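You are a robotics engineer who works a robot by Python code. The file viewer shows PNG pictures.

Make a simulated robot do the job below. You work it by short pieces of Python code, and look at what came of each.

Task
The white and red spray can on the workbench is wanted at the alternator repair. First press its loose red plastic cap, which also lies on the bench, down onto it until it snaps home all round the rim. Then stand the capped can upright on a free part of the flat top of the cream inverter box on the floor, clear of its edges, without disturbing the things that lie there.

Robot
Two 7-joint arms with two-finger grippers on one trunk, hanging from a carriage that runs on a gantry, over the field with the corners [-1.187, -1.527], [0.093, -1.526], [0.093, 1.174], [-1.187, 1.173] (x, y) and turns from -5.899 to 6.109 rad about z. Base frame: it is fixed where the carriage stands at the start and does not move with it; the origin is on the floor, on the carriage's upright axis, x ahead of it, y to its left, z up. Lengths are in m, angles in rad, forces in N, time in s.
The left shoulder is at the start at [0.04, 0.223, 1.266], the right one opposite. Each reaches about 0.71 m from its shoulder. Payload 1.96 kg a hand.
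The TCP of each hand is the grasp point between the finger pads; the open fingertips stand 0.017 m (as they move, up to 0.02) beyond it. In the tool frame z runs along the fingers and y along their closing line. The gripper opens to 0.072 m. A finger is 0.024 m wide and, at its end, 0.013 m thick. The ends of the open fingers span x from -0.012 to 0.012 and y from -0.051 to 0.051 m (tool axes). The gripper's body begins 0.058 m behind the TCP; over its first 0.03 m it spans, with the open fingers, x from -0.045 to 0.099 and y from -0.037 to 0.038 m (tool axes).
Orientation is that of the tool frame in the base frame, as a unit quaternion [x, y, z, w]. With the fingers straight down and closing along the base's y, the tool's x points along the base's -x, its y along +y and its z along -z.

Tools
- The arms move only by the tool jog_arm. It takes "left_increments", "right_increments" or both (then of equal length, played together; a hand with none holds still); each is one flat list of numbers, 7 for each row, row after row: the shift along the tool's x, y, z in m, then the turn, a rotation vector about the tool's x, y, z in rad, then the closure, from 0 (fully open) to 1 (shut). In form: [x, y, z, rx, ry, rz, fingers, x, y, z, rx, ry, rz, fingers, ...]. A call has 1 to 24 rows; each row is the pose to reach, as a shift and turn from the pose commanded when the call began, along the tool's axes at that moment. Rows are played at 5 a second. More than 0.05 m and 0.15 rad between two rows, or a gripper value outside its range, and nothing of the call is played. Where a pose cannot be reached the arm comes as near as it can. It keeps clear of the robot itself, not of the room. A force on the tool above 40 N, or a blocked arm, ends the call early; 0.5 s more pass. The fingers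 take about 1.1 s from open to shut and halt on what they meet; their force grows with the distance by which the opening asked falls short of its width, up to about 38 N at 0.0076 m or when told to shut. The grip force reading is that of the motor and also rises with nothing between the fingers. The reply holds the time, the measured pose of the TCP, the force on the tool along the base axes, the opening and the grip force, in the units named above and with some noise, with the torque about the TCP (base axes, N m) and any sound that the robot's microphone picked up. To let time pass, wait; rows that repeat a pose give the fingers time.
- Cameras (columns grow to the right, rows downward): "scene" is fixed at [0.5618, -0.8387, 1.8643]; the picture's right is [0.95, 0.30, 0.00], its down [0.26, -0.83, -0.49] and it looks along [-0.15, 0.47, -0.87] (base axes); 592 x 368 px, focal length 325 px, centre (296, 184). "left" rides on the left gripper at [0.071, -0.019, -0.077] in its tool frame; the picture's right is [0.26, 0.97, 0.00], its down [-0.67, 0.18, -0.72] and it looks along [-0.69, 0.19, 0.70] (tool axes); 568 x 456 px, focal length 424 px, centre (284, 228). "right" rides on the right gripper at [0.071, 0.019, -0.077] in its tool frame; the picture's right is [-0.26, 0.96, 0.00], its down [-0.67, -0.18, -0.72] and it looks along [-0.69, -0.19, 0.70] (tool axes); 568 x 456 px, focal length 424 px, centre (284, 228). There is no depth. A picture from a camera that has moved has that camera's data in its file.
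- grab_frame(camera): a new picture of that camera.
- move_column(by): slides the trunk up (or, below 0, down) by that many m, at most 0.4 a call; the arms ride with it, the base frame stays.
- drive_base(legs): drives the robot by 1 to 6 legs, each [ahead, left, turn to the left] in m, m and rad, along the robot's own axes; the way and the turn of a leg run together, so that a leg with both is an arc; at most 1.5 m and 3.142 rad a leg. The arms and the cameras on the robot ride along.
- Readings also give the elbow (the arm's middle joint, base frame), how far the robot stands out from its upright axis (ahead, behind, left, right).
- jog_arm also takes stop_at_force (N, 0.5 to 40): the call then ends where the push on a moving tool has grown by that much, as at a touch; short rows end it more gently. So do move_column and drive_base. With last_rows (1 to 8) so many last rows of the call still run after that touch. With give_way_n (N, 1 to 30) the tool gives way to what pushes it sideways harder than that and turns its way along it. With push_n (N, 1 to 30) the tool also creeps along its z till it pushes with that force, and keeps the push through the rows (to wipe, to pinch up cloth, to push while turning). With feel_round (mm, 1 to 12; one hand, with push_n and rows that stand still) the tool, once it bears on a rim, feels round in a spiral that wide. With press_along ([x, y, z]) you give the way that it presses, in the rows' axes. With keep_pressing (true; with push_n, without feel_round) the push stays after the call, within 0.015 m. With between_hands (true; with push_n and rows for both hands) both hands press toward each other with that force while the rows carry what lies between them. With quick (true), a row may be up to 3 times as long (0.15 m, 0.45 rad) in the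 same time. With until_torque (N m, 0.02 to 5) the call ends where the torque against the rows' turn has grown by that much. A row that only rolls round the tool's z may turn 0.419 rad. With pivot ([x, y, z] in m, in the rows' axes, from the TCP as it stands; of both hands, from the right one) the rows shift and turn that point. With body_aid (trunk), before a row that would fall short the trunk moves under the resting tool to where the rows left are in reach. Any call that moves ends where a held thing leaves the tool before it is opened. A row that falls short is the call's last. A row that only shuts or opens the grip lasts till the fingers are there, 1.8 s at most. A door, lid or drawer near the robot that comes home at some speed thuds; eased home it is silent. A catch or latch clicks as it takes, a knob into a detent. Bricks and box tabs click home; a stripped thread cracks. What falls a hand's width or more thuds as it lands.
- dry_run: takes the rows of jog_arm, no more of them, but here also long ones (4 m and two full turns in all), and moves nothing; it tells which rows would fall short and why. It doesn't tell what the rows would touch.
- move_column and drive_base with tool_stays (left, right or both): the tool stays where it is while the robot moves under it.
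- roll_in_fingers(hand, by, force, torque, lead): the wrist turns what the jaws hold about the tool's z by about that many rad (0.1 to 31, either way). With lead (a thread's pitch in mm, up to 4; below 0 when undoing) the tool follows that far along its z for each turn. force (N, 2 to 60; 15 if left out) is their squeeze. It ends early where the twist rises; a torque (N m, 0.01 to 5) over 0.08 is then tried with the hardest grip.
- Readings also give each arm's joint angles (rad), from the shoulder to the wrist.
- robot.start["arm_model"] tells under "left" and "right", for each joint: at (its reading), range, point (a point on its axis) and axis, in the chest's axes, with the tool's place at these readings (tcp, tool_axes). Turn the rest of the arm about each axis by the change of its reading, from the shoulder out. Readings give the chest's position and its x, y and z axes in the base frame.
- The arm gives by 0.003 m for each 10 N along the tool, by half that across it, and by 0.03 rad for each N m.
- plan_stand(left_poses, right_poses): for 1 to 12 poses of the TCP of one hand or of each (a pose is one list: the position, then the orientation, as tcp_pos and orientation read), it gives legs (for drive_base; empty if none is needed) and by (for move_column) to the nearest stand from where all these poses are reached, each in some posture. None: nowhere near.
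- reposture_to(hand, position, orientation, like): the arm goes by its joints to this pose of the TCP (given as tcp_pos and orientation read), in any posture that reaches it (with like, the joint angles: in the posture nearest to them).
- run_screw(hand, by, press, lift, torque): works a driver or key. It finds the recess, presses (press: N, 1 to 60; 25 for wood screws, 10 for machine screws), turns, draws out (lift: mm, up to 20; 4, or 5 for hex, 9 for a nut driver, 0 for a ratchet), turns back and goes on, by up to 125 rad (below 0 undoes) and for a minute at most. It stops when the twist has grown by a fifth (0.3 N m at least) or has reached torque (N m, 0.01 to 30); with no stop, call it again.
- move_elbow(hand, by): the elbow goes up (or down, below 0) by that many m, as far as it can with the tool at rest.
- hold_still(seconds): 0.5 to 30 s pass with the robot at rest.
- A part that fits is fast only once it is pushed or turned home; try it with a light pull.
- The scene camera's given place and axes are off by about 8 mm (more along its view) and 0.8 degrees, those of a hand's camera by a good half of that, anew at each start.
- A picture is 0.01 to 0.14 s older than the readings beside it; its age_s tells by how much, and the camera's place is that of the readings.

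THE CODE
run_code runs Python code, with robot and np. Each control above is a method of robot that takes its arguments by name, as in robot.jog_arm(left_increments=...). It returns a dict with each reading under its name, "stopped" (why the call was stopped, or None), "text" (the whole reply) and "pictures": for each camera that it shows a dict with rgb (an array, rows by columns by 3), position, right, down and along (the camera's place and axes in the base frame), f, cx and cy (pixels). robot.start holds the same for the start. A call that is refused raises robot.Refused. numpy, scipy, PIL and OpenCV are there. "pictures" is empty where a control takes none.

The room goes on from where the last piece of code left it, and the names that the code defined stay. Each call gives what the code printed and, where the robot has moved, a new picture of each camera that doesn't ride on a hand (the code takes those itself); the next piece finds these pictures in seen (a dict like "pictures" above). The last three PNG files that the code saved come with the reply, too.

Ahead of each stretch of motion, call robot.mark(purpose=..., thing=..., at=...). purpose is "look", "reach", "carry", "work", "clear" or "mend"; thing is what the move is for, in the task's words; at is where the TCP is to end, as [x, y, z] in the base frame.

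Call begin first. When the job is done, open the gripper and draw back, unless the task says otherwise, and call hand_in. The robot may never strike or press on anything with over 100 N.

Request:
begin()

```text
The code runs in /workdir/runs/start0.
t: 0.0
left_tcp_pos: [0.3102, -0.0142, 1.1751]
left_orientation: [0.0, 1.0, 0.0, 0.001]
left_ft_force: [1.1, 0.1, 0.2]
left_wrist_torque: [0.02, -0.03, -0.02]
left_grip_width: 0.0719
left_finger_force: 0.1
left_joint angles: [2.522, -0.052, 1.094, 1.777, 0.819, -0.822, 0.351]
left_elbow: [0.2009, 0.1846, 1.4728]
right_tcp_pos: [0.2328, -0.3428, 1.1895]
right_orientation: [0.0, 1.0, 0.0, 0.0]
right_ft_force: [-0.1, -0.1, 0.0]
right_wrist_torque: [0.01, -0.03, 0.02]
right_grip_width: 0.0718
right_finger_force: 0.1
right_joint angles: [2.96, -0.311, -0.871, 2.391, -0.501, -0.806, -0.485]
right_elbow: [0.1041, -0.1644, 1.512]
trunk travel left (down, up): [-0.589, 0.251]
robot x, y, heading: [-0.0011, -0.0022, -0.003]
stands out: [0.358, 0.094, 0.282, 0.394]
chest position: [-0.0007, -0.0005, 1.2664]
chest axes: [[1.0, 0.0, 0.0], [0.0, 1.0, 0.0], [0.0, 0.0, 1.0]]
at 0 s; pictures: scene
```

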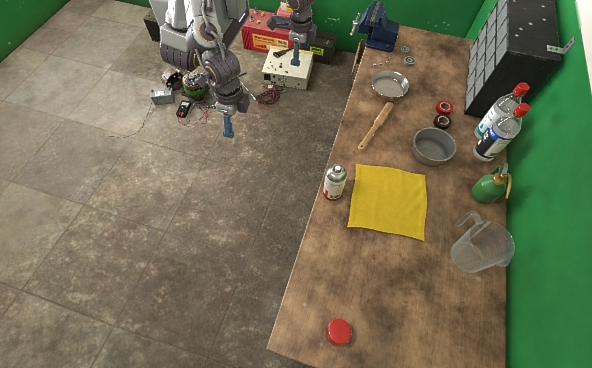

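```python
from PIL import Image
import json
s=robot.start
print(s.keys())
for k,v in s.items():
    if k not in('pictures',): print(k, v)
p=s['pictures']['scene']
print({k:v for k,v in p.items() if k!='rgb'})
def save(p,name,scale=2,crop=None):
    im=Image.fromarray(np.asarray(p['rgb']).astype(np.uint8))
    if crop: im=im.crop(crop)
    im=im.resize((int(im.width*scale),int(im.height*scale)),Image.LANCZOS)
    im.save(name)
save(p,'scene.png',3)
l=robot.grab_frame(camera='left');r=robot.grab_frame(camera='right')
print(l.keys())
save(l['pictures']['left'],'l.png');save(r['pictures']['right'],'r.png')
```

```text
dict_keys(['stopped', 'text', 't', 'left_tcp_pos', 'left_orientation', 'left_ft_force', 'left_wrist_torque', 'left_grip_width', 'left_finger_force', 'left_joint angles', 'left_elbow', 'right_tcp_pos', 'right_orientation', 'right_ft_force', 'right_wrist_torque', 'right_grip_width', 'right_finger_force', 'right_joint angles', 'right_elbow', 'trunk travel left (down, up)', 'robot x, y, heading', 'stands out', 'chest position', 'chest axes', 'pictures', 'arm_model'])
stopped None
text t: 0.0
left_tcp_pos: [0.3102, -0.0142, 1.1751]
left_orientation: [0.0, 1.0, 0.0, 0.001]
left_ft_force: [1.1, 0.1, 0.2]
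left_wrist_torque: [0.02, -0.03, -0.02]
left_grip_width: 0.0719
left_finger_force: 0.1
left_joint angles: [2.522, -0.052, 1.094, 1.777, 0.819, -0.822, 0.351]
left_elbow: [0.2009, 0.1846, 1.4728]
right_tcp_pos: [0.2328, -0.3428, 1.1895]
right_orientation: [0.0, 1.0, 0.0, 0.0]
right_ft_force: [-0.1, -0.1, 0.0]
right_wrist_torque: [0.01, -0.03, 0.02]
right_grip_width: 0.0718
right_finger_force: 0.1
right_joint angles: [2.96, -0.311, -0.871, 2.391, -0.501, -0.806, -0.485]
right_elbow: [0.1041, -0.1644, 1.512]
trunk travel left (down, up): [-0.589, 0.251]
robot x, y, heading: [-0.0011, -0.0022, -0.003]
stands out: [0.358, 0.094, 0.282, 0.394]
chest position: [-0.0007, -0.0005, 1.2664]
chest axes: [[1.0, 0.0, 0.0], [0.0, 1.0, 0.0], [0.0, 0.0, 1.0]]
t 0.0
left_tcp_pos [0.3102, -0.0142, 1.1751]
left_orientation [0.0, 1.0, 0.0, 0.001]
left_ft_force [1.1, 0.1, 0.2]
left_wrist_torque [0.02, -0.03, -0.02]
left_grip_width 0.0719
left_finger_force 0.1
left_joint angles [2.522, -0.052, 1.094, 1.777, 0.819, -0.822, 0.351]
left_elbow [0.2009, 0.1846, 1.4728]
right_tcp_pos [0.2328, -0.3428, 1.1895]
right_orientation [0.0, 1.0, 0.0, 0.0]
right_ft_force [-0.1, -0.1, 0.0]
right_wrist_torque [0.01, -0.03, 0.02]
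right_grip_width 0.0718
right_finger_force 0.1
right_joint angles [2.96, -0.311, -0.871, 2.391, -0.501, -0.806, -0.485]
right_elbow [0.1041, -0.1644, 1.512]
trunk travel left (down, up) [-0.589, 0.251]
robot x, y, heading [-0.0011, -0.0022, -0.003]
stands out [0.358, 0.094, 0.282, 0.394]
chest position [-0.0007, -0.0005, 1.2664]
chest axes [[1.0, 0.0, 0.0], [0.0, 1.0, 0.0], [0.0, 0.0, 1.0]]
arm_model {'left': {'at': [2.52113, -0.05306, 1.09485, 1.77657, 0.81943, -0.82292, 0.34994], 'range': [[-1.15192, 2.96706], [-0.40143, 2.56563], [-2.56563, 2.56563], [0.03491, 2.51327], [-1.46608, 1.46608], [-2.00713, 2.00713], [-3.00197, 3.00197]], 'point': [[0.04, 0.1579, 0.0], [0.04, 0.2227, 0.0], [0.0854, 0.2185, 0.0635], [0.2009, 0.1842, 0.2033], [0.2634, 0.0027, 0.1289], [0.3112, -0.0147, 0.0817], [0.3112, -0.0147, 0.0267]], 'axis': [[0.0, -1.0, 0.0], [-0.8136, 0.0, 0.5814], [-0.5806, 0.053, -0.8125], [0.7373, 0.4576, -0.497], [0.6389, -0.2333, 0.7331], [-0.3429, -0.9394, -0.0001], [0.0001, -0.0001, 1.0]], 'slides': [False, False, False, False, False, False, False], 'tcp': [0.3112, -0.0147, -0.0913], 'tool_axes': [[-1.0, 0.0, 0.0001], [0.0, 1.0, 0.0001], [-0.0001, 0.0001, -1.0]]}, 'right': {'at': [2.96008, -0.31137, -0.87022, 2.3911, -0.50091, -0.80617, -0.48555], 'range': [[-1.15192, 2.96706], [-0.40143, 2.56563], [-2.56563, 2.56563], [0.03491, 2.51327], [-1.46608, 1.46608], [-2.00713, 2.00713], [-3.00197, 3.00197]], 'point': [[0.04, -0.1579, 0.0], [0.04, -0.2227, 0.0], [0.0534, -0.1987, 0.0732], [0.1036, -0.1631, 0.2472], [0.189, -0.319, 0.1434], [0.2333, -0.3424, 0.0953], [0.2333, -0.3424, 0.0403]], 'axis': [[0.0, -1.0, 0.0], [0.9836, 0.0, -0.1806], [0.1719, 0.3063, 0.9363], [0.7162, 0.6137, -0.3323], [-0.6119, 0.3233, -0.7218], [-0.4671, -0.8842, 0.0], [0.0002, -0.0001, -1.0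]], 'slides': [False, False, False, False, False, False, False], 'tcp': [0.2333, -0.3424, -0.0777], 'tool_axes': [[-1.0, 0.0004, -0.0002], [0.0004, 1.0, -0.0001], [0.0002, -0.0001, -1.0]]}}
{'position': array([ 0.5618, -0.8387,  1.8643]), 'right': array([0.9536, 0.3011, 0.    ]), 'down': array([ 0.2619, -0.8296, -0.4931]), 'along': array([-0.1485,  0.4702, -0.87  ]), 'f': 324.8, 'cx': 296.0, 'cy': 184.0, 'age_s': 0.063}
dict_keys(['stopped', 'text', 'taken', 'pictures'])
at 0 s; pictures: scene.png, l.png, r.png
```

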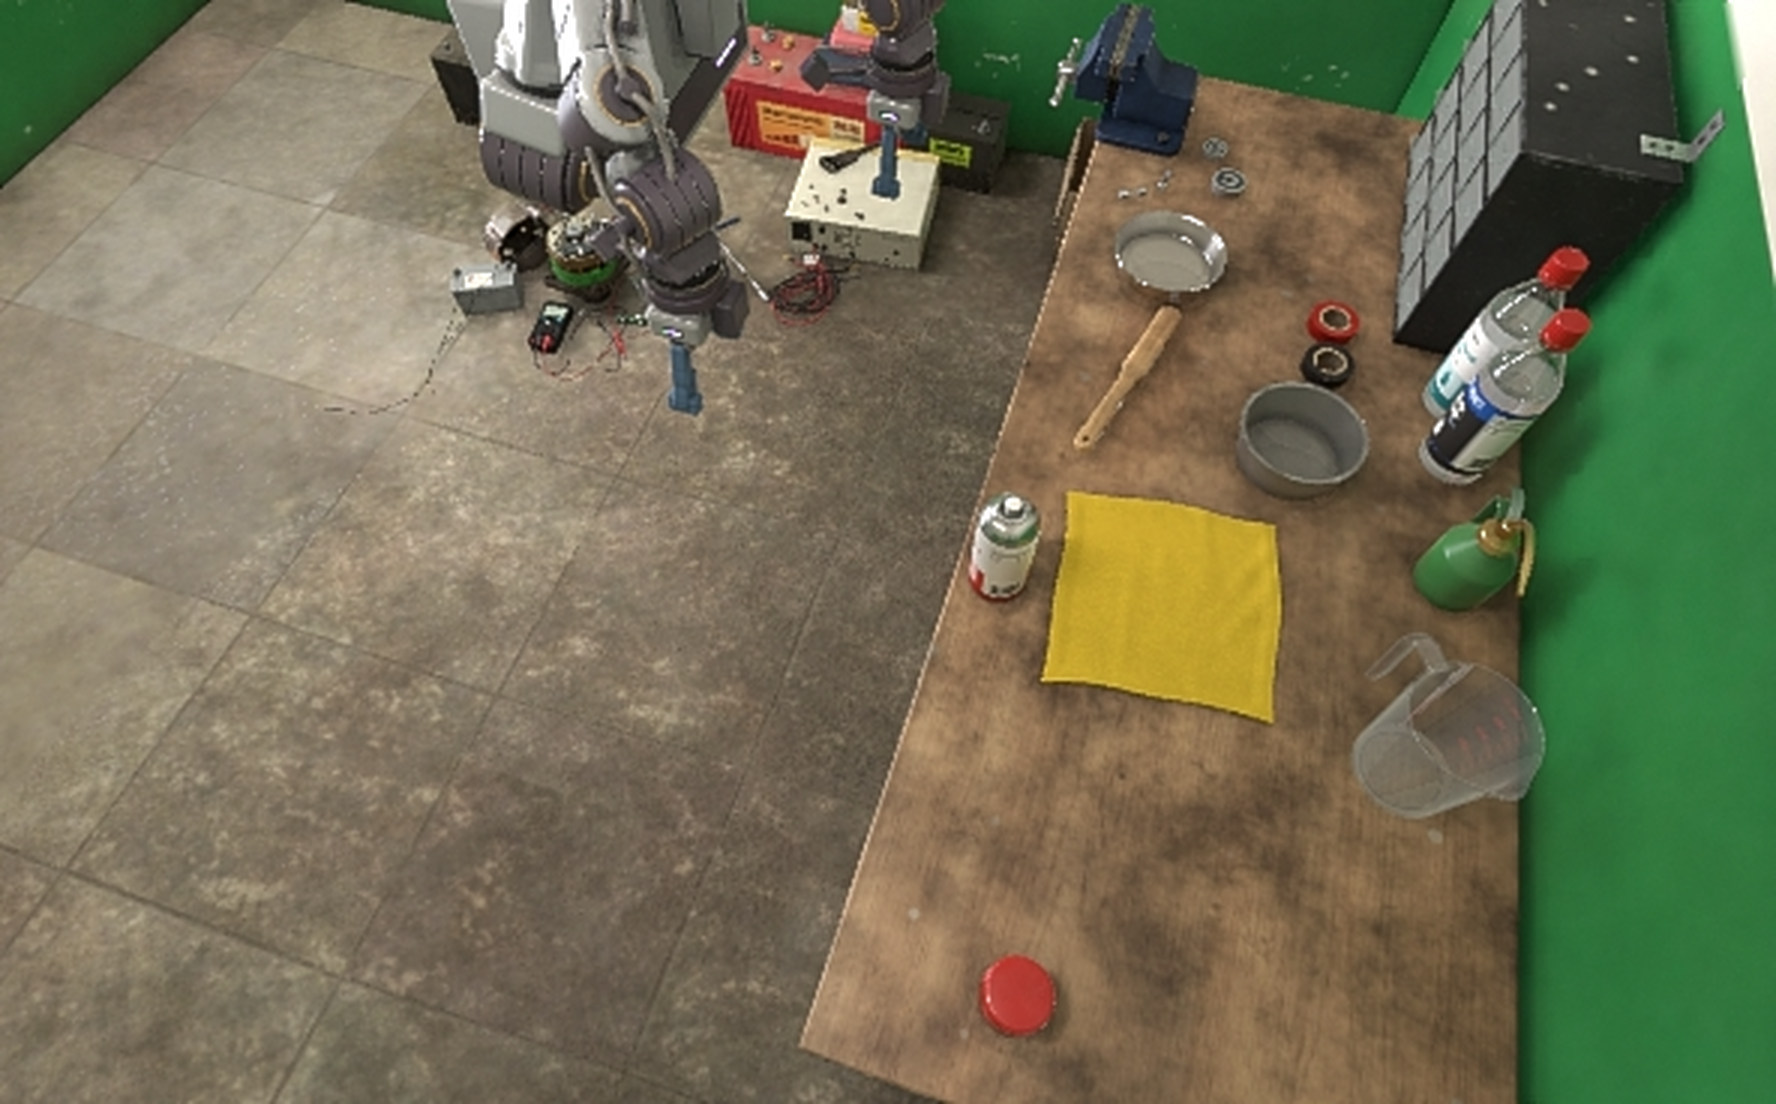

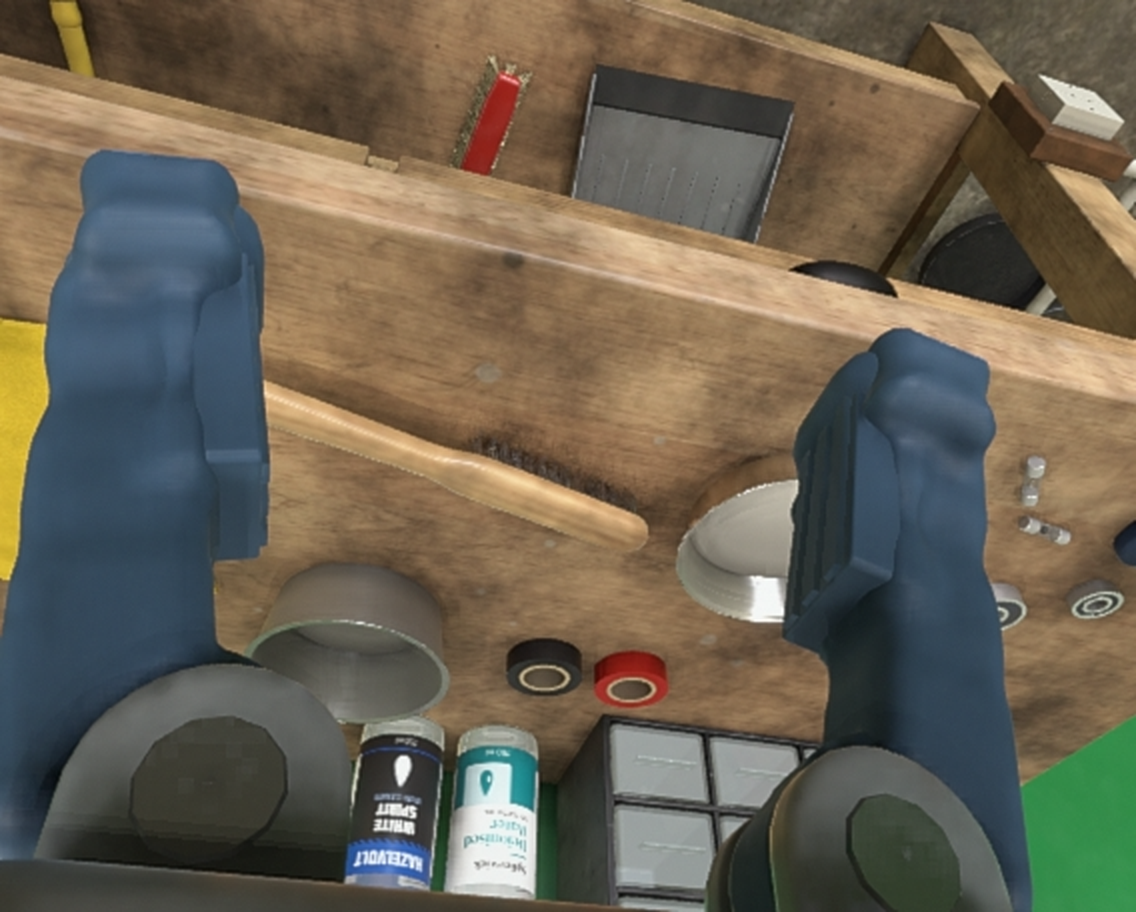

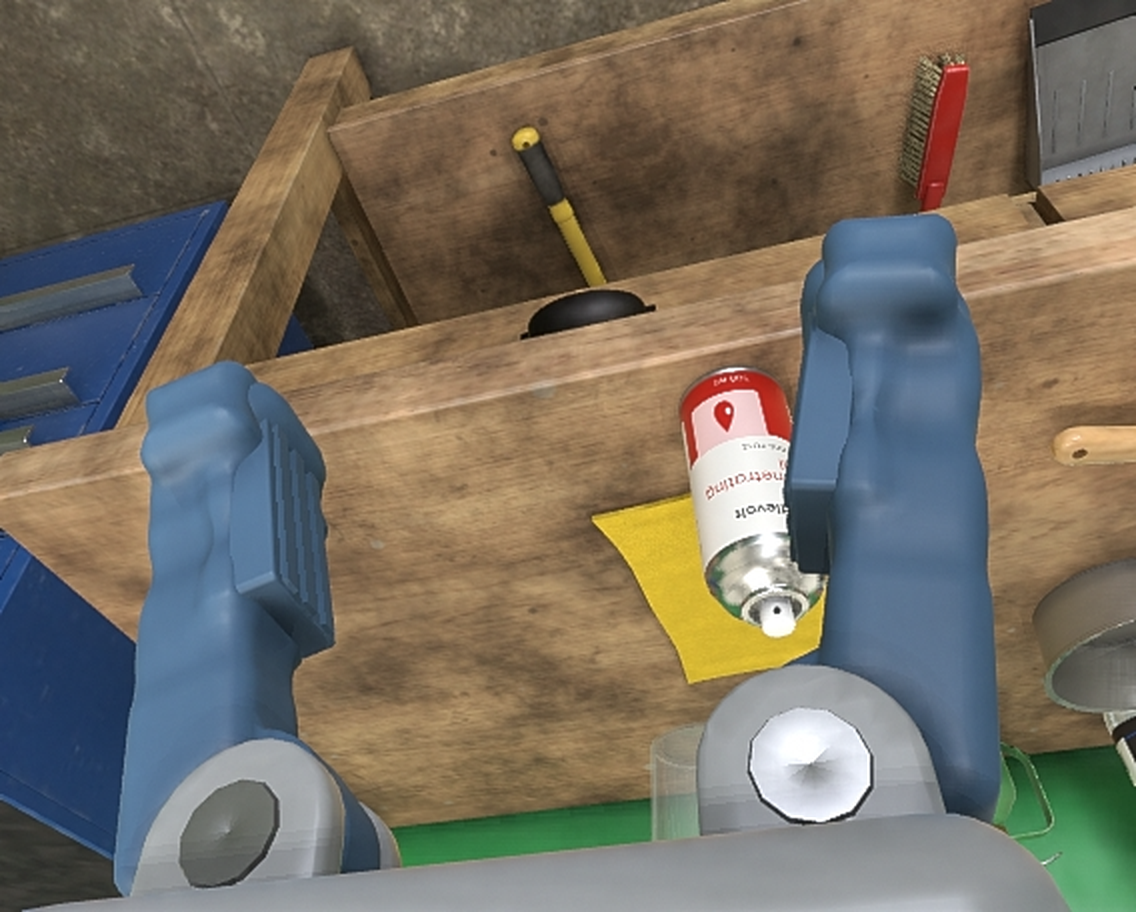

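```python
from scipy.spatial.transform import Rotation as R
import cv2
S0=s['pictures']['scene'];L0=l['pictures']['left'];R0=r['pictures']['right']
def ray(p,u,v):
    d=np.array(p['along'])+np.array(p['right'])*(u-p['cx'])/p['f']+np.array(p['down'])*(v-p['cy'])/p['f']
    return np.array(p['position']),d/np.linalg.norm(d)
def onz(p,u,v,z):
    o,d=ray(p,u,v);return o+d*(z-o[2])/d[2]
def proj(p,X):
    X=np.asarray(X,float)-np.array(p['position'])
    z=X@np.array(p['along'])
    return np.stack([p['cx']+p['f']*(X@np.array(p['right']))/z,p['cy']+p['f']*(X@np.array(p['down']))/z],-1)
def tri(*obs):
    A=np.zeros((3,3));b=np.zeros(3);rs=[]
    for p,u,v in obs:
        o,d=ray(p,u,v);M=np.eye(3)-np.outer(d,d);A+=M;b+=M@o;rs.append((o,M))
    X=np.linalg.solve(A,b)
    return X,[round(float(np.linalg.norm(M@(X-o))),4) for o,M in rs]
np.set_printoptions(precision=4,suppress=True)
for q in (L0,R0): print({k:v for k,v in q.items() if k!='rgb'})
print('nozzle',tri((S0,1014/3,503/3),(R0,778/2,622/2)))
print('cloth near-right corner',tri((S0,1042/3,682/3),(R0,593/2,517/2)))
print('cloth far-right corner',tri((S0,1273/3,722/3),(R0,690/2,683/2)))
print('brush hole',tri((S0,1081/3,440/3),(R0,1080/2,453/2)))
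print('black tape',tri((S0,1329/3,361/3),(L0,545/2,678/2)))
print('red tape',tri((S0,1335/3,319/3),(L0,631/2,690/2)))
print('bearing',tri((S0,1230/3,180/3),(L0,1098/2,603/2)))
save(S0,'a.png',10,(310,150,360,210));save(S0,'b.png',12,(315,310,365,355));save(S0,'c.png',10,(240,25,340,110))
```

```text
{'position': array([ 0.2403, -0.0349,  1.2523]), 'right': array([-0.2618,  0.9651,  0.0001]), 'down': array([0.6742, 0.1828, 0.7156]), 'along': array([ 0.6906,  0.1874, -0.6985]), 'f': 423.8, 'cx': 284.0, 'cy': 228.0, 'age_s': 0.03}
{'position': array([ 0.1618, -0.3229,  1.2641]), 'right': array([0.2627, 0.9649, 0.0002]), 'down': array([ 0.6738, -0.1836,  0.7158]), 'along': array([ 0.6907, -0.1879, -0.6983]), 'f': 423.8, 'cx': 284.0, 'cy': 228.0, 'age_s': 0.025}
nozzle (array([ 0.5225, -0.3111,  1.0423]), [0.0071, 0.0071])
cloth near-right corner (array([ 0.598 , -0.4194,  0.8901]), [0.0048, 0.0048])
cloth far-right corner (array([ 0.8382, -0.3915,  0.8907]), [0.0053, 0.0053])
brush hole (array([ 0.5728, -0.1267,  0.9283]), [0.0059, 0.0059])
black tape (array([0.8483, 0.1132, 0.9009]), [0.0046, 0.0046])
red tape (array([0.8497, 0.188 , 0.9005]), [0.005, 0.005])
bearing (array([0.692, 0.531, 0.838]), [0.0158, 0.0158])
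at 0 s; pictures: a.png, b.png, c.png
```

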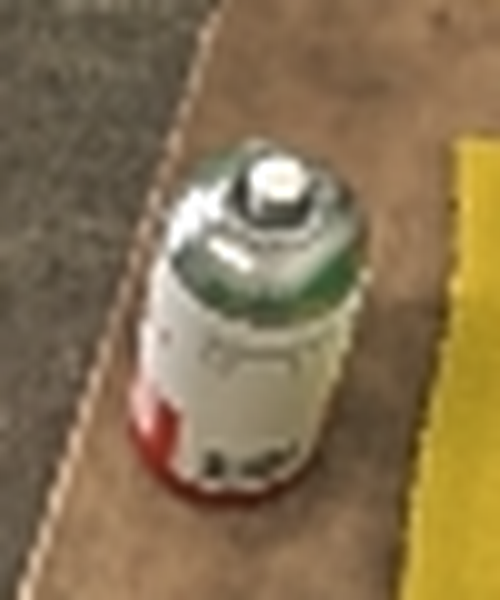

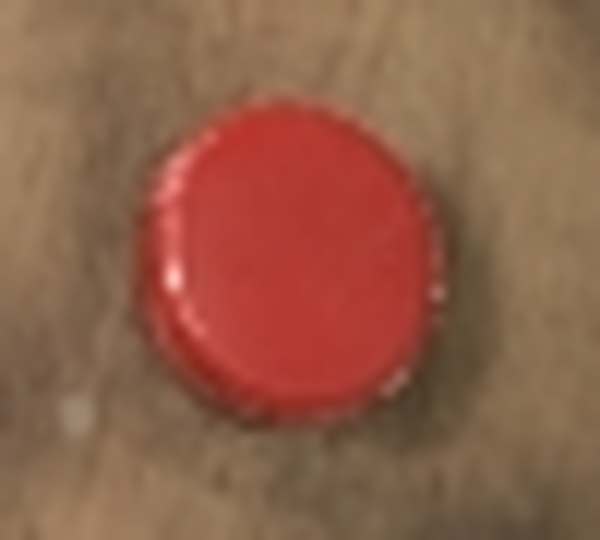

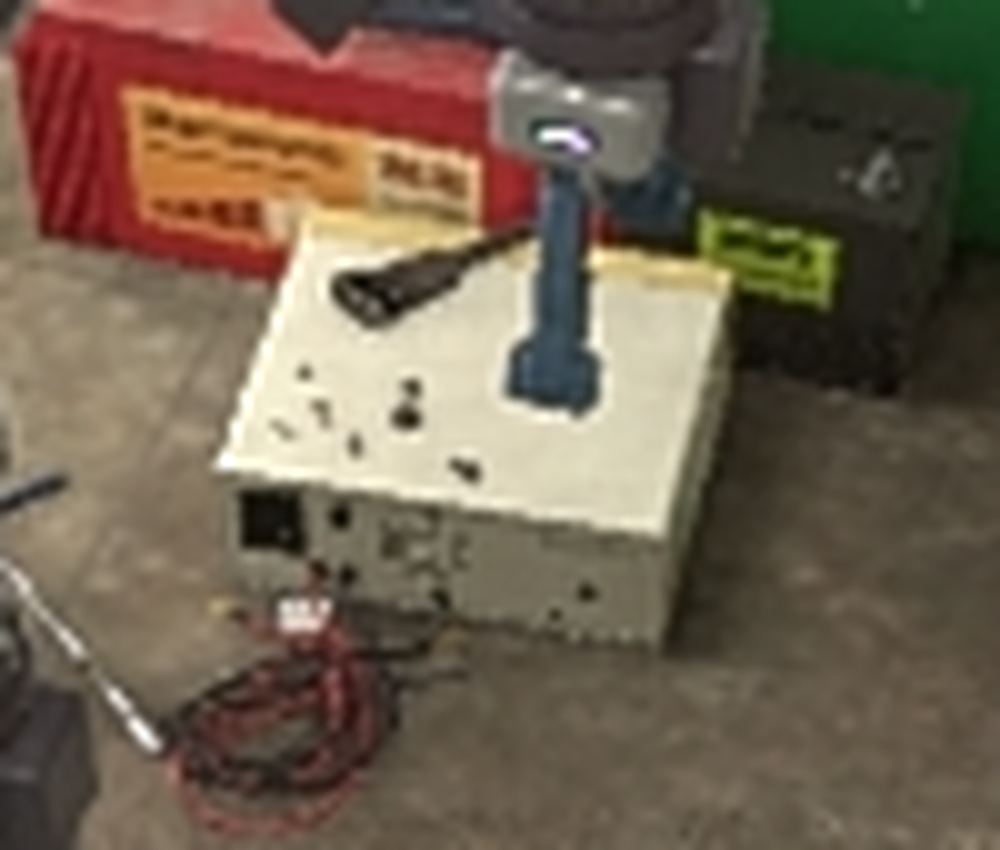

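```python
for z in (0.89,0.92,0.94):
    c=onz(S0,315+297/12,310+250/12,z);a=onz(S0,315+155/12,310+250/12,z);b=onz(S0,315+443/12,310+250/12,z)
    print('cap',z,c,np.linalg.norm(a-b))
for z in (0.88,0.89,0.90):
  print('can base near',z,onz(S0,310+23,150+50.5,z),onz(R0,733/2,368/2,z))
# box
for nm,(u,v) in dict(fl=(218,465),fr=(668,535),br=(733,270),bl=(305,210)).items():
    print(nm,[onz(S0,240+u/10,25+v/10,z) for z in (0.15,0.2,0.25)])
print('floor fr',onz(S0,240+66.2,25+65,0),'floor fl',onz(S0,240+23.5,25+59,0))
# bench edge
for u,v in ((803,1045),(940,620),(1095,150)): print('bench',onz(S0,u/3,v/3,0.89))
for u,v in ((0,495),(560,370),(1136,250)): print('benchR',onz(R0,u/2,v/2,0.89))
save(R0,'a.png',6,(320,165,440,335))
```

```text
cap 0.89 [ 0.6495 -0.7177  0.89  ] 0.0658724364970686
cap 0.92 [ 0.6468 -0.7214  0.92  ] 0.06384413608147595
cap 0.94 [ 0.645  -0.7239  0.94  ] 0.06249193580441397
can base near 0.88 [ 0.5326 -0.3302  0.88  ] [ 0.4958 -0.3135  0.88  ]
can base near 0.89 [ 0.5329 -0.3354  0.89  ] [ 0.4871 -0.3137  0.89  ]
can base near 0.9 [ 0.5332 -0.3406  0.9   ] [ 0.4784 -0.3139  0.9   ]
fl [array([-0.2709,  0.9409,  0.15  ]), array([-0.2466,  0.889 ,  0.2   ]), array([-0.2223,  0.8371,  0.25  ])]
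fr [array([0.0743, 0.9718, 0.15  ]), array([0.0885, 0.919 , 0.2   ]), array([0.1027, 0.8662, 0.25  ])]
br [array([0.0392, 1.2693, 0.15  ]), array([0.0544, 1.2078, 0.2   ]), array([0.0696, 1.1464, 0.25  ])]
bl [array([-0.3068,  1.2352,  0.15  ]), array([-0.2814,  1.1747,  0.2   ]), array([-0.2561,  1.1142,  0.25  ])]
floor fr [0.0636 1.0063 0.    ] floor fl [-0.2807  0.9667  0.    ]
bench [ 0.4755 -0.8176  0.89  ]
bench [ 0.4763 -0.3772  0.89  ]
bench [0.4829 0.4423 0.89  ]
benchR [ 0.4685 -0.7968  0.89  ]
benchR [ 0.4626 -0.4095  0.89  ]
benchR [ 0.4633 -0.107   0.89  ]
at 0 s; pictures: a.png
```

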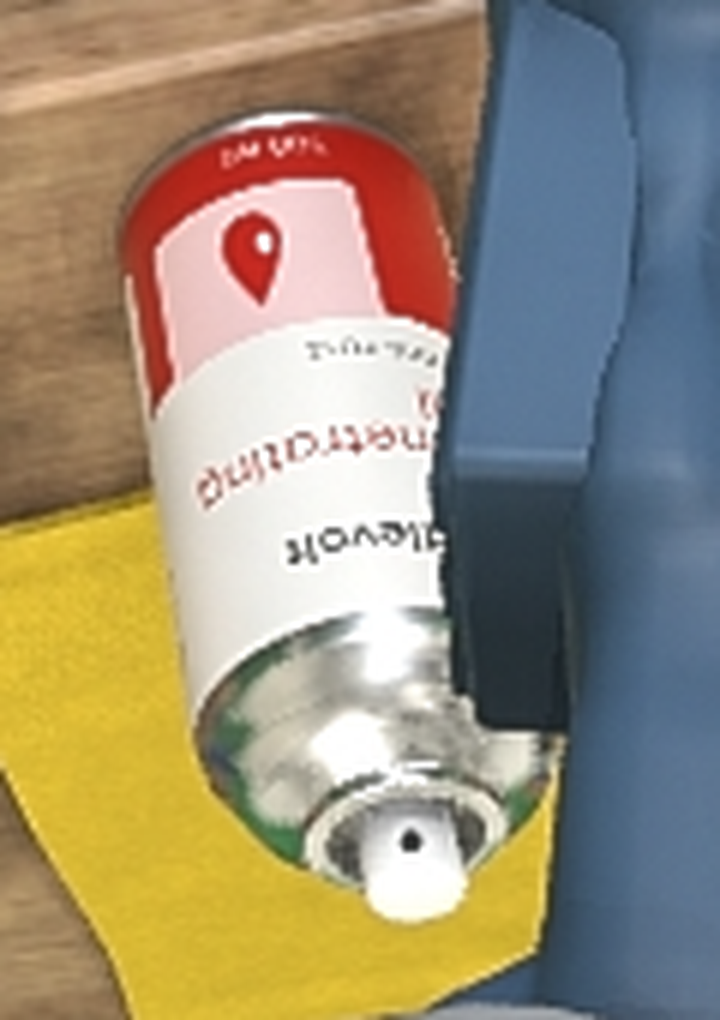

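```python
import time
def grab(cam,n=8):
    ps=[robot.grab_frame(camera=cam)['pictures'][cam] for _ in range(n)]
    q=dict(ps[0])
    q['rgb']=np.mean([np.asarray(p['rgb'],float) for p in ps],0).round().astype(np.uint8)
    for k in('position','right','down','along'): q[k]=np.mean([p[k] for p in ps],0)
    q['sd']=np.std([p['position'] for p in ps],0)
    return q
t0=time.time()
Rq=grab('right');Lq=grab('left');Sq=grab('scene')
print(time.time()-t0)
for q in(Rq,Lq,Sq):print({k:v for k,v in q.items() if k!='rgb'})
print(robot.grab_frame(camera='scene')['text'])
print(proj(Sq,[[0,0,1.266],[0,0,1.1],[0,0,1.0],[0,0,0.9]])*3)
save(Sq,'a.png',6,(140,0,340,150))
```

```text
12.30406141281128
{'position': array([ 0.1618, -0.3229,  1.2641]), 'right': array([0.2627, 0.9649, 0.0002]), 'down': array([ 0.6738, -0.1836,  0.7158]), 'along': array([ 0.6907, -0.1879, -0.6983]), 'f': 423.8, 'cx': 284.0, 'cy': 228.0, 'age_s': 0.025, 'sd': array([0., 0., 0.])}
{'position': array([ 0.2403, -0.0349,  1.2523]), 'right': array([-0.2618,  0.9651,  0.0001]), 'down': array([0.6742, 0.1828, 0.7156]), 'along': array([ 0.6906,  0.1874, -0.6985]), 'f': 423.8, 'cx': 284.0, 'cy': 228.0, 'age_s': 0.03, 'sd': array([0., 0., 0.])}
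{'position': array([ 0.5618, -0.8387,  1.8643]), 'right': array([0.9536, 0.3011, 0.    ]), 'down': array([ 0.2619, -0.8296, -0.4931]), 'along': array([-0.1485,  0.4702, -0.87  ]), 'f': 324.8, 'cx': 296.0, 'cy': 184.0, 'age_s': 0.063, 'sd': array([0., 0., 0.])}
taken
[[611.5815  17.2206]
 [646.5158 154.6044]
 [663.6002 221.7911]
 [678.427  280.0992]]
at 0 s; pictures: a.png
```

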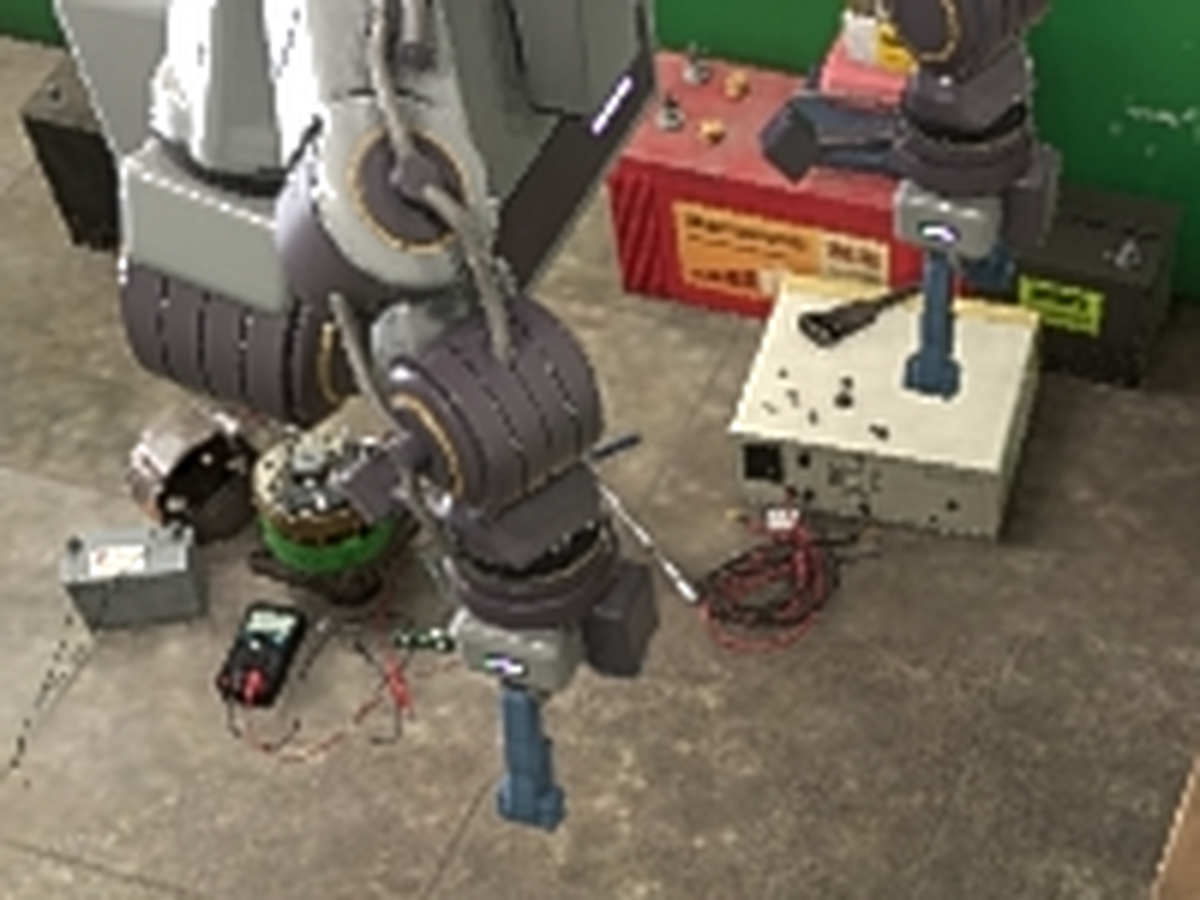

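```python
from scipy.optimize import least_squares
def ony(p,u,v,y):
    o,d=ray(p,u,v);return o+d*(y-o[1])/d[1]
tcp=np.array(s['right_tcp_pos'])
print('tip',ony(S0,140+530/6,828/6,tcp[1]-0.045)-tcp)
for u,v in((635,675),(658,620),(645,565),(585,660),(465,590),(610,560)):
    print((u,v),[ (ony(S0,140+u/6,v/6,tcp[1]+dy)-tcp).round(3) for dy in(-0.02,0,0.02)])
# can fit in R0
def circ_res(p,pts,c,rad):
    out=[]
    for u,v in pts:
        X=onz(p,u,v,c[2]);out.append(np.linalg.norm(X[:2]-c[:2])-rad)
    return out
def side_res(p,pts,c,rad):
    out=[]
    for u,v in pts:
        o,d=ray(p,u,v);d2=d[:2]/np.linalg.norm(d[:2]);w=np.array(c[:2])-o[:2]
        out.append(abs(d2[0]*w[1]-d2[1]*w[0])-rad)
    return out
cv=lambda L:[(320+u/6,165+v/6) for u,v in L]
base=cv([(118,225),(135,175),(190,130),(280,108),(360,120),(420,165),(450,225)])
top=cv([(195,735),(215,690),(270,645),(340,615),(410,606),(205,780),(250,840),(300,868),(545,790),(515,835)])
sides=cv([(130,330),(160,540),(185,690)])
for zb in(0.88,0.89):
    f=lambda x:circ_res(R0,base,np.array([x[0],x[1],zb]),x[2])+circ_res(R0,top,np.array([x[0],x[1],x[3]]),x[2])+side_res(R0,sides,x,x[2])
    o=least_squares(f,[0.52,-0.31,0.033,1.0]);print(zb,o.x,np.abs(o.fun).max())
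    x=o.x
    o_,d_=ray(R0,320+417/6,165+885/6);t=(x[0]-o_[0])/d_[0];print('nozzle top',o_+t*d_)
```

```text
tip [-0.001  -0.045  -0.0125]
(635, 675) [array([ 0.052, -0.02 ,  0.077]), array([0.04 , 0.   , 0.052]), array([0.028, 0.02 , 0.027])]
(658, 620) [array([ 0.066, -0.02 ,  0.113]), array([0.055, 0.   , 0.089]), array([0.044, 0.02 , 0.066])]
(645, 565) [array([ 0.065, -0.02 ,  0.142]), array([0.054, 0.   , 0.119]), array([0.043, 0.02 , 0.097])]
(585, 660) [array([ 0.03 , -0.02 ,  0.079]), array([ 0.018, -0.   ,  0.054]), array([0.005, 0.02 , 0.029])]
(465, 590) [array([-0.017, -0.02 ,  0.103]), array([-0.032,  0.   ,  0.079]), array([-0.046,  0.02 ,  0.055])]
(610, 560) [array([ 0.051, -0.02 ,  0.14 ]), array([0.039, 0.   , 0.117]), array([0.027, 0.02 , 0.095])]
0.88 [ 0.5284 -0.3166  0.0345  1.0075] 0.003999406016068574
nozzle top [ 0.5284 -0.3164  1.0354]
0.89 [ 0.5189 -0.3168  0.0336  1.0142] 0.0038952814277569484
nozzle top [ 0.5189 -0.3166  1.0413]
at 0 s; pictures: none, as the robot has not moved
```

```python
AM=s['arm_model']
def fk(h,q,allp=False):
    m=AM[h];Rm=np.eye(3);t=np.zeros(3);pts=[]
    for i in range(7):
        p=np.array(m['point'][i]);a=np.array(m['axis'][i]);a=a/np.linalg.norm(a)
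        pts.append(Rm@p+t)
        Ri=R.from_rotvec(a*(q[i]-m['at'][i])).as_matrix()
        t=Rm@(p-Ri@p)+t;Rm=Rm@Ri
    T=np.array(m['tool_axes']).T
    out=(Rm@np.array(m['tcp'])+t,Rm@T)
    return out+(np.array(pts),) if allp else out
def ik(h,pos,Rt,stand,q0,w=0.01):
    # stand: x,y,heading,chest z
    Rb=R.from_euler('z',stand[2]).as_matrix()
    pl=Rb.T@(np.array(pos)-np.array([stand[0],stand[1],stand[3]]));Rl=Rb.T@Rt
    rg=np.array(AM[h]['range'])
    q0=np.clip(q0,rg[:,0]+0.021,rg[:,1]-0.021)
    def f(q):
        p,Rr=fk(h,q)
        return np.r_[(p-pl)*10,R.from_matrix(Rr.T@Rl).as_rotvec()*2,w*(q-q0)]
    o=least_squares(f,q0,bounds=(rg[:,0]+0.02,rg[:,1]-0.02))
    return o.x,np.linalg.norm(o.fun[:3])/10,np.linalg.norm(o.fun[3:6])/2
def Rdown(yaw):
    return R.from_euler('z',yaw).as_matrix()@np.diag([-1.,1,-1])
def Rside(yaw,tilt):
    z=np.array([np.cos(yaw)*np.cos(tilt),np.sin(yaw)*np.cos(tilt),-np.sin(tilt)])
    x=np.array([np.cos(yaw)*np.sin(tilt),np.sin(yaw)*np.sin(tilt),np.cos(tilt)])
    return np.array([x,np.cross(z,x),z]).T
qL0=np.array(s['left_joint angles']);qR0=np.array(s['right_joint angles'])
rng=np.random.default_rng(0)
def sols(h,pos,Rt,stand,n=12):
    rg=np.array(AM[h]['range']);out=[]
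    for i in range(n):
        q,e,er=ik(h,pos,Rt,stand,rng.uniform(rg[:,0],rg[:,1]),w=0.001)
        if e<0.002 and er<0.01: out.append(q)
    return out
for st in ([0.08,-0.45,0.0,1.266],[0.08,-0.45,0.3,1.266],[0.08,-0.5,0.3,1.2],[0.08,-0.5,0.5,1.266],[0.08,-0.5,0.5,1.2],[0.08,-0.5,0.7,1.266]):
    print(st)
    for nm,pos,yaw in(('cap',[0.645,-0.72,0.91],0),('can',[0.52,-0.317,1.03],0.3),('over',[0.52,-0.317,1.10],0.3)):
        q,e,er=ik('right',pos,Rdown(yaw),st,qR0);print('  R',nm,q.round(2),round(e,4),round(er,3))
    for yaw in(-0.6,0):
        q,e,er=ik('left',[0.52,-0.317,0.97],Rside(yaw,0.15),st,qL0);print('  L',yaw,q.round(2),round(e,4),round(er,3))
```

```text
[0.08, -0.45, 0.0, 1.266]
  R cap [ 1.34  0.09  0.02  0.21 -0.   -1.08 -0.09] 0.0128 0.051
  R can [ 1.77 -0.38  1.13  0.88  1.07 -0.43 -0.49] 0.0327 0.191
  R over [ 2.04 -0.38  1.    0.98  0.92 -0.71 -0.31] 0.0316 0.189
  L -0.6 [ 0.95  0.87  1.15  1.75 -0.8   0.19  1.06] 0.0 0.0
  L 0 [ 0.54  0.53  1.54  1.71 -1.31  0.62  0.48] 0.0 0.0
[0.08, -0.45, 0.3, 1.266]
  R cap [ 1.68  0.39 -0.23  0.93 -0.26 -0.73  0.06] 0.0 0.0
  R can [ 2.06 -0.38  0.35  1.14  0.22 -0.87  0.33] 0.0 0.0
  R over [ 2.25 -0.38  0.31  1.19  0.02 -1.01  0.47] 0.0 0.0
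  L -0.6 [ 0.91  0.55  1.4   1.51 -0.43  0.03  1.05] 0.0 0.0
  L 0 [ 0.67  0.28  1.48  1.49 -0.98  0.59  0.66] 0.0 0.0
[0.08, -0.5, 0.3, 1.2]
  R cap [ 1.92  0.25 -0.3   1.16 -0.27 -0.74  0.16] 0.0 0.0
  R can [ 2.07 -0.38  0.62  0.92  0.66 -0.99  0.03] 0.01 0.064
  R over [ 2.25 -0.38  0.5   0.94  0.33 -1.2   0.28] 0.01 0.068
  L -0.6 [ 1.17  0.75  1.27  1.71 -0.4   0.06  1.21] 0.0 0.0
  L 0 [ 0.98  0.51  1.3   1.8  -0.97  0.8   0.8 ] 0.0 0.0
[0.08, -0.5, 0.5, 1.266]
  R cap [ 1.82  0.47 -0.38  1.25 -0.3  -0.53  0.12] 0.0 0.0
  R can [ 2.09 -0.38  0.08  1.2  -0.17 -0.84  0.7 ] 0.0 0.0
  R over [ 2.26 -0.33  0.14  1.24 -0.18 -0.98  0.7 ] 0.0 0.0
  L -0.6 [ 0.89  0.38  1.58  1.26 -0.16 -0.22  1.01] 0.0 0.0
  L 0 [ 0.77  0.24  1.46  1.38 -0.72  0.48  0.86] 0.0 0.0
[0.08, -0.5, 0.5, 1.2]
  R cap [ 2.05  0.42 -0.48  1.41 -0.3  -0.59  0.09] 0.0 0.0
  R can [ 2.25 -0.34  0.14  1.24 -0.18 -0.97  0.7 ] 0.0 0.0
  R over [ 2.38 -0.29  0.21  1.19 -0.13 -1.14  0.67] 0.0 0.0
  L -0.6 [ 1.1   0.48  1.46  1.5  -0.18 -0.06  1.16] 0.0 0.0
  L 0 [ 1.01  0.31  1.34  1.63 -0.71  0.72  0.95] 0.0 0.0
[0.08, -0.5, 0.7, 1.266]
  R cap [ 1.94  0.7  -0.53  1.43 -0.3  -0.42  0.01] 0.0 0.0
  R can [ 2.21 -0.26 -0.05  1.5  -0.25 -0.68  0.74] 0.0 0.0
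  R over [ 2.39 -0.23 -0.02  1.53 -0.27 -0.83  0.74] 0.0 0.0
  L -0.6 [ 0.9   0.07  1.67  0.96  0.05 -0.38  0.88] 0.0 0.0
  L 0 [ 0.76  0.02  1.51  1.18 -0.54  0.34  0.87] 0.0 0.0
at 0 s; pictures: none, as the robot has not moved
```

```python
def pose(p,Rm): return list(map(float,p))+list(map(float,R.from_matrix(Rm).as_quat()))
o=robot.plan_stand(right_poses=[pose([0.645,-0.72,0.91],Rdown(0.6)),pose([0.52,-0.317,1.03],Rdown(0.8)),pose([0.52,-0.317,1.10],Rdown(0.8))],left_poses=[pose([0.52,-0.317,0.97],Rside(-0.6,0.15))])
print(o)
o=robot.plan_stand(right_poses=[pose([0.85,-0.72,0.91],Rdown(0.6))])
print(o)
def margin(h,q):
    rg=np.array(AM[h]['range']);return np.minimum(q-rg[:,0],rg[:,1]-q).min()
for st in ([0.08,-0.45,0.5,1.266],[0.08,-0.42,0.55,1.266],[0.08,-0.48,0.6,1.266]):
    print(st)
    for nm,pos,yaw in(('cap',[0.645,-0.72,0.905],0.6),('can',[0.52,-0.317,1.03],0.8),('over',[0.52,-0.317,1.10],0.8)):
        ss=sols('right',pos,Rdown(yaw),st,8);ss.sort(key=lambda q:-margin('right',q));print('  R',nm,len(ss),ss[0].round(2))
    for pos in([0.52,-0.317,0.97],[0.40,-0.235,1.08]):
        q,e,er=ik('left',pos,Rside(-0.6,0.15),st,qL0);print('  L',q.round(2),round(e,4),round(er,3))
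```

```text
{'stopped': None, 'text': 'legs: [[0.0896, -0.45, 0.0], [0.0, 0.0, 0.524]]\nby: -0.1', 'legs': [[0.0896, -0.45, 0.0], [0.0, 0.0, 0.524]], 'by': -0.1, 'pictures': {}}
{'stopped': None, 'text': 'legs: None\nby: None', 'legs': None, 'by': None, 'pictures': {}}
[0.08, -0.45, 0.5, 1.266]
  R cap 5 [ 1.84  0.72 -0.14  1.2   0.05 -0.58 -0.86]
  R can 4 [ 2.07 -0.01  0.62  1.4   0.69 -0.63 -0.41]
  R over 4 [ 2.21  0.02  0.7   1.41  0.82 -0.76 -0.48]
  L [ 0.88  0.3   1.53  1.29 -0.21 -0.11  0.99] 0.0 0.0
  L [ 1.41  0.91  1.03  2.1  -0.41  0.06  1.17] 0.0 0.0
[0.08, -0.42, 0.55, 1.266]
  R cap 5 [ 1.62  1.14  0.74  1.03  0.88 -0.39 -1.6 ]
  R can 2 [ 2.28 -0.21  0.07  1.66 -0.1  -0.61  0.01]
  R over 5 [ 2.38  0.09  0.49  1.65  0.54 -0.73 -0.32]
  L [ 0.86  0.17  1.54  1.23 -0.19 -0.08  0.95] 0.0 0.0
  L [ 1.36  0.78  1.1   2.09 -0.39  0.14  1.15] 0.0 0.0
[0.08, -0.48, 0.6, 1.266]
  R cap 6 [ 1.93  0.76 -0.25  1.33  0.   -0.5  -0.79]
  R can 6 [ 2.05  0.06  0.65  1.39  0.75 -0.61 -0.4 ]
  R over 5 [ 2.19  0.08  0.73  1.39  0.9  -0.73 -0.48]
  L [ 0.88  0.21  1.61  1.15 -0.08 -0.25  0.95] 0.0 0.0
  L [ 1.38  0.85  1.14  1.96 -0.31 -0.09  1.23] 0.0 0.0
at 0 s; pictures: scene
```

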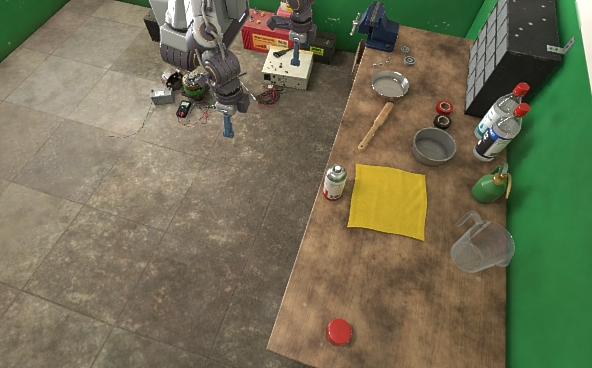

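```python
def arcleg(cur,goal):
    th=goal[2]-cur[2]
    c,s_=np.cos(cur[2]),np.sin(cur[2])
    d=np.array([[c,s_],[-s_,c]])@(np.array(goal[:2])-np.array(cur[:2]))
    if abs(th)<1e-4: return [float(d[0]),float(d[1]),0.0]
    k=1/np.tan(th/2)
    v=th/2*np.array([[k,1],[-1,k]])@d
    return [float(v[0]),float(v[1]),float(th)]
leg=arcleg([0,0,0],[0.08,-0.46,0.52]);print(leg)
robot.mark(purpose='reach',thing='red plastic cap',at=[0.646,-0.722,0.91])
o=robot.drive_base(legs=[leg]);print(o['text']);last=o
def g(c): return robot.grab_frame(camera=c)['pictures'][c]
R1=g('right');L1=g('left');S1=g('scene')
save(R1,'r.png');save(L1,'l.png')
```

```text
[-0.04141084334364517, -0.4703876507740403, 0.52]
t: 3.0
left_tcp_pos: [0.3568, -0.3196, 1.174]
left_orientation: [-0.253, 0.967, -0.001, -0.001]
left_ft_force: [-0.3, 0.7, -0.1]
left_wrist_torque: [0.02, 0.01, -0.01]
left_grip_width: 0.0719
left_finger_force: 0.1
left_joint angles: [2.522, -0.052, 1.094, 1.777, 0.819, -0.824, 0.351]
left_elbow: [0.1634, -0.2015, 1.4691]
right_tcp_pos: [0.4509, -0.6432, 1.188]
right_orientation: [-0.254, 0.967, 0.0, 0.0]
right_ft_force: [0.1, -0.2, -0.5]
right_wrist_torque: [0.02, 0.01, 0.01]
right_grip_width: 0.0718
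right_finger_force: 0.1
right_joint angles: [2.96, -0.311, -0.871, 2.391, -0.501, -0.806, -0.485]
right_elbow: [0.248, -0.5501, 1.5127]
trunk travel left (down, up): [-0.589, 0.251]
robot x, y, heading: [0.0792, -0.4587, 0.516]
stands out: [0.357, 0.094, 0.282, 0.394]
chest position: [0.078, -0.4584, 1.2665]
chest axes: [[0.8713, 0.4907, -0.0001], [-0.4907, 0.8713, 0.0], [0.0001, 0.0001, 1.0]]
at 3 s; pictures: scene, r.png, l.png
```

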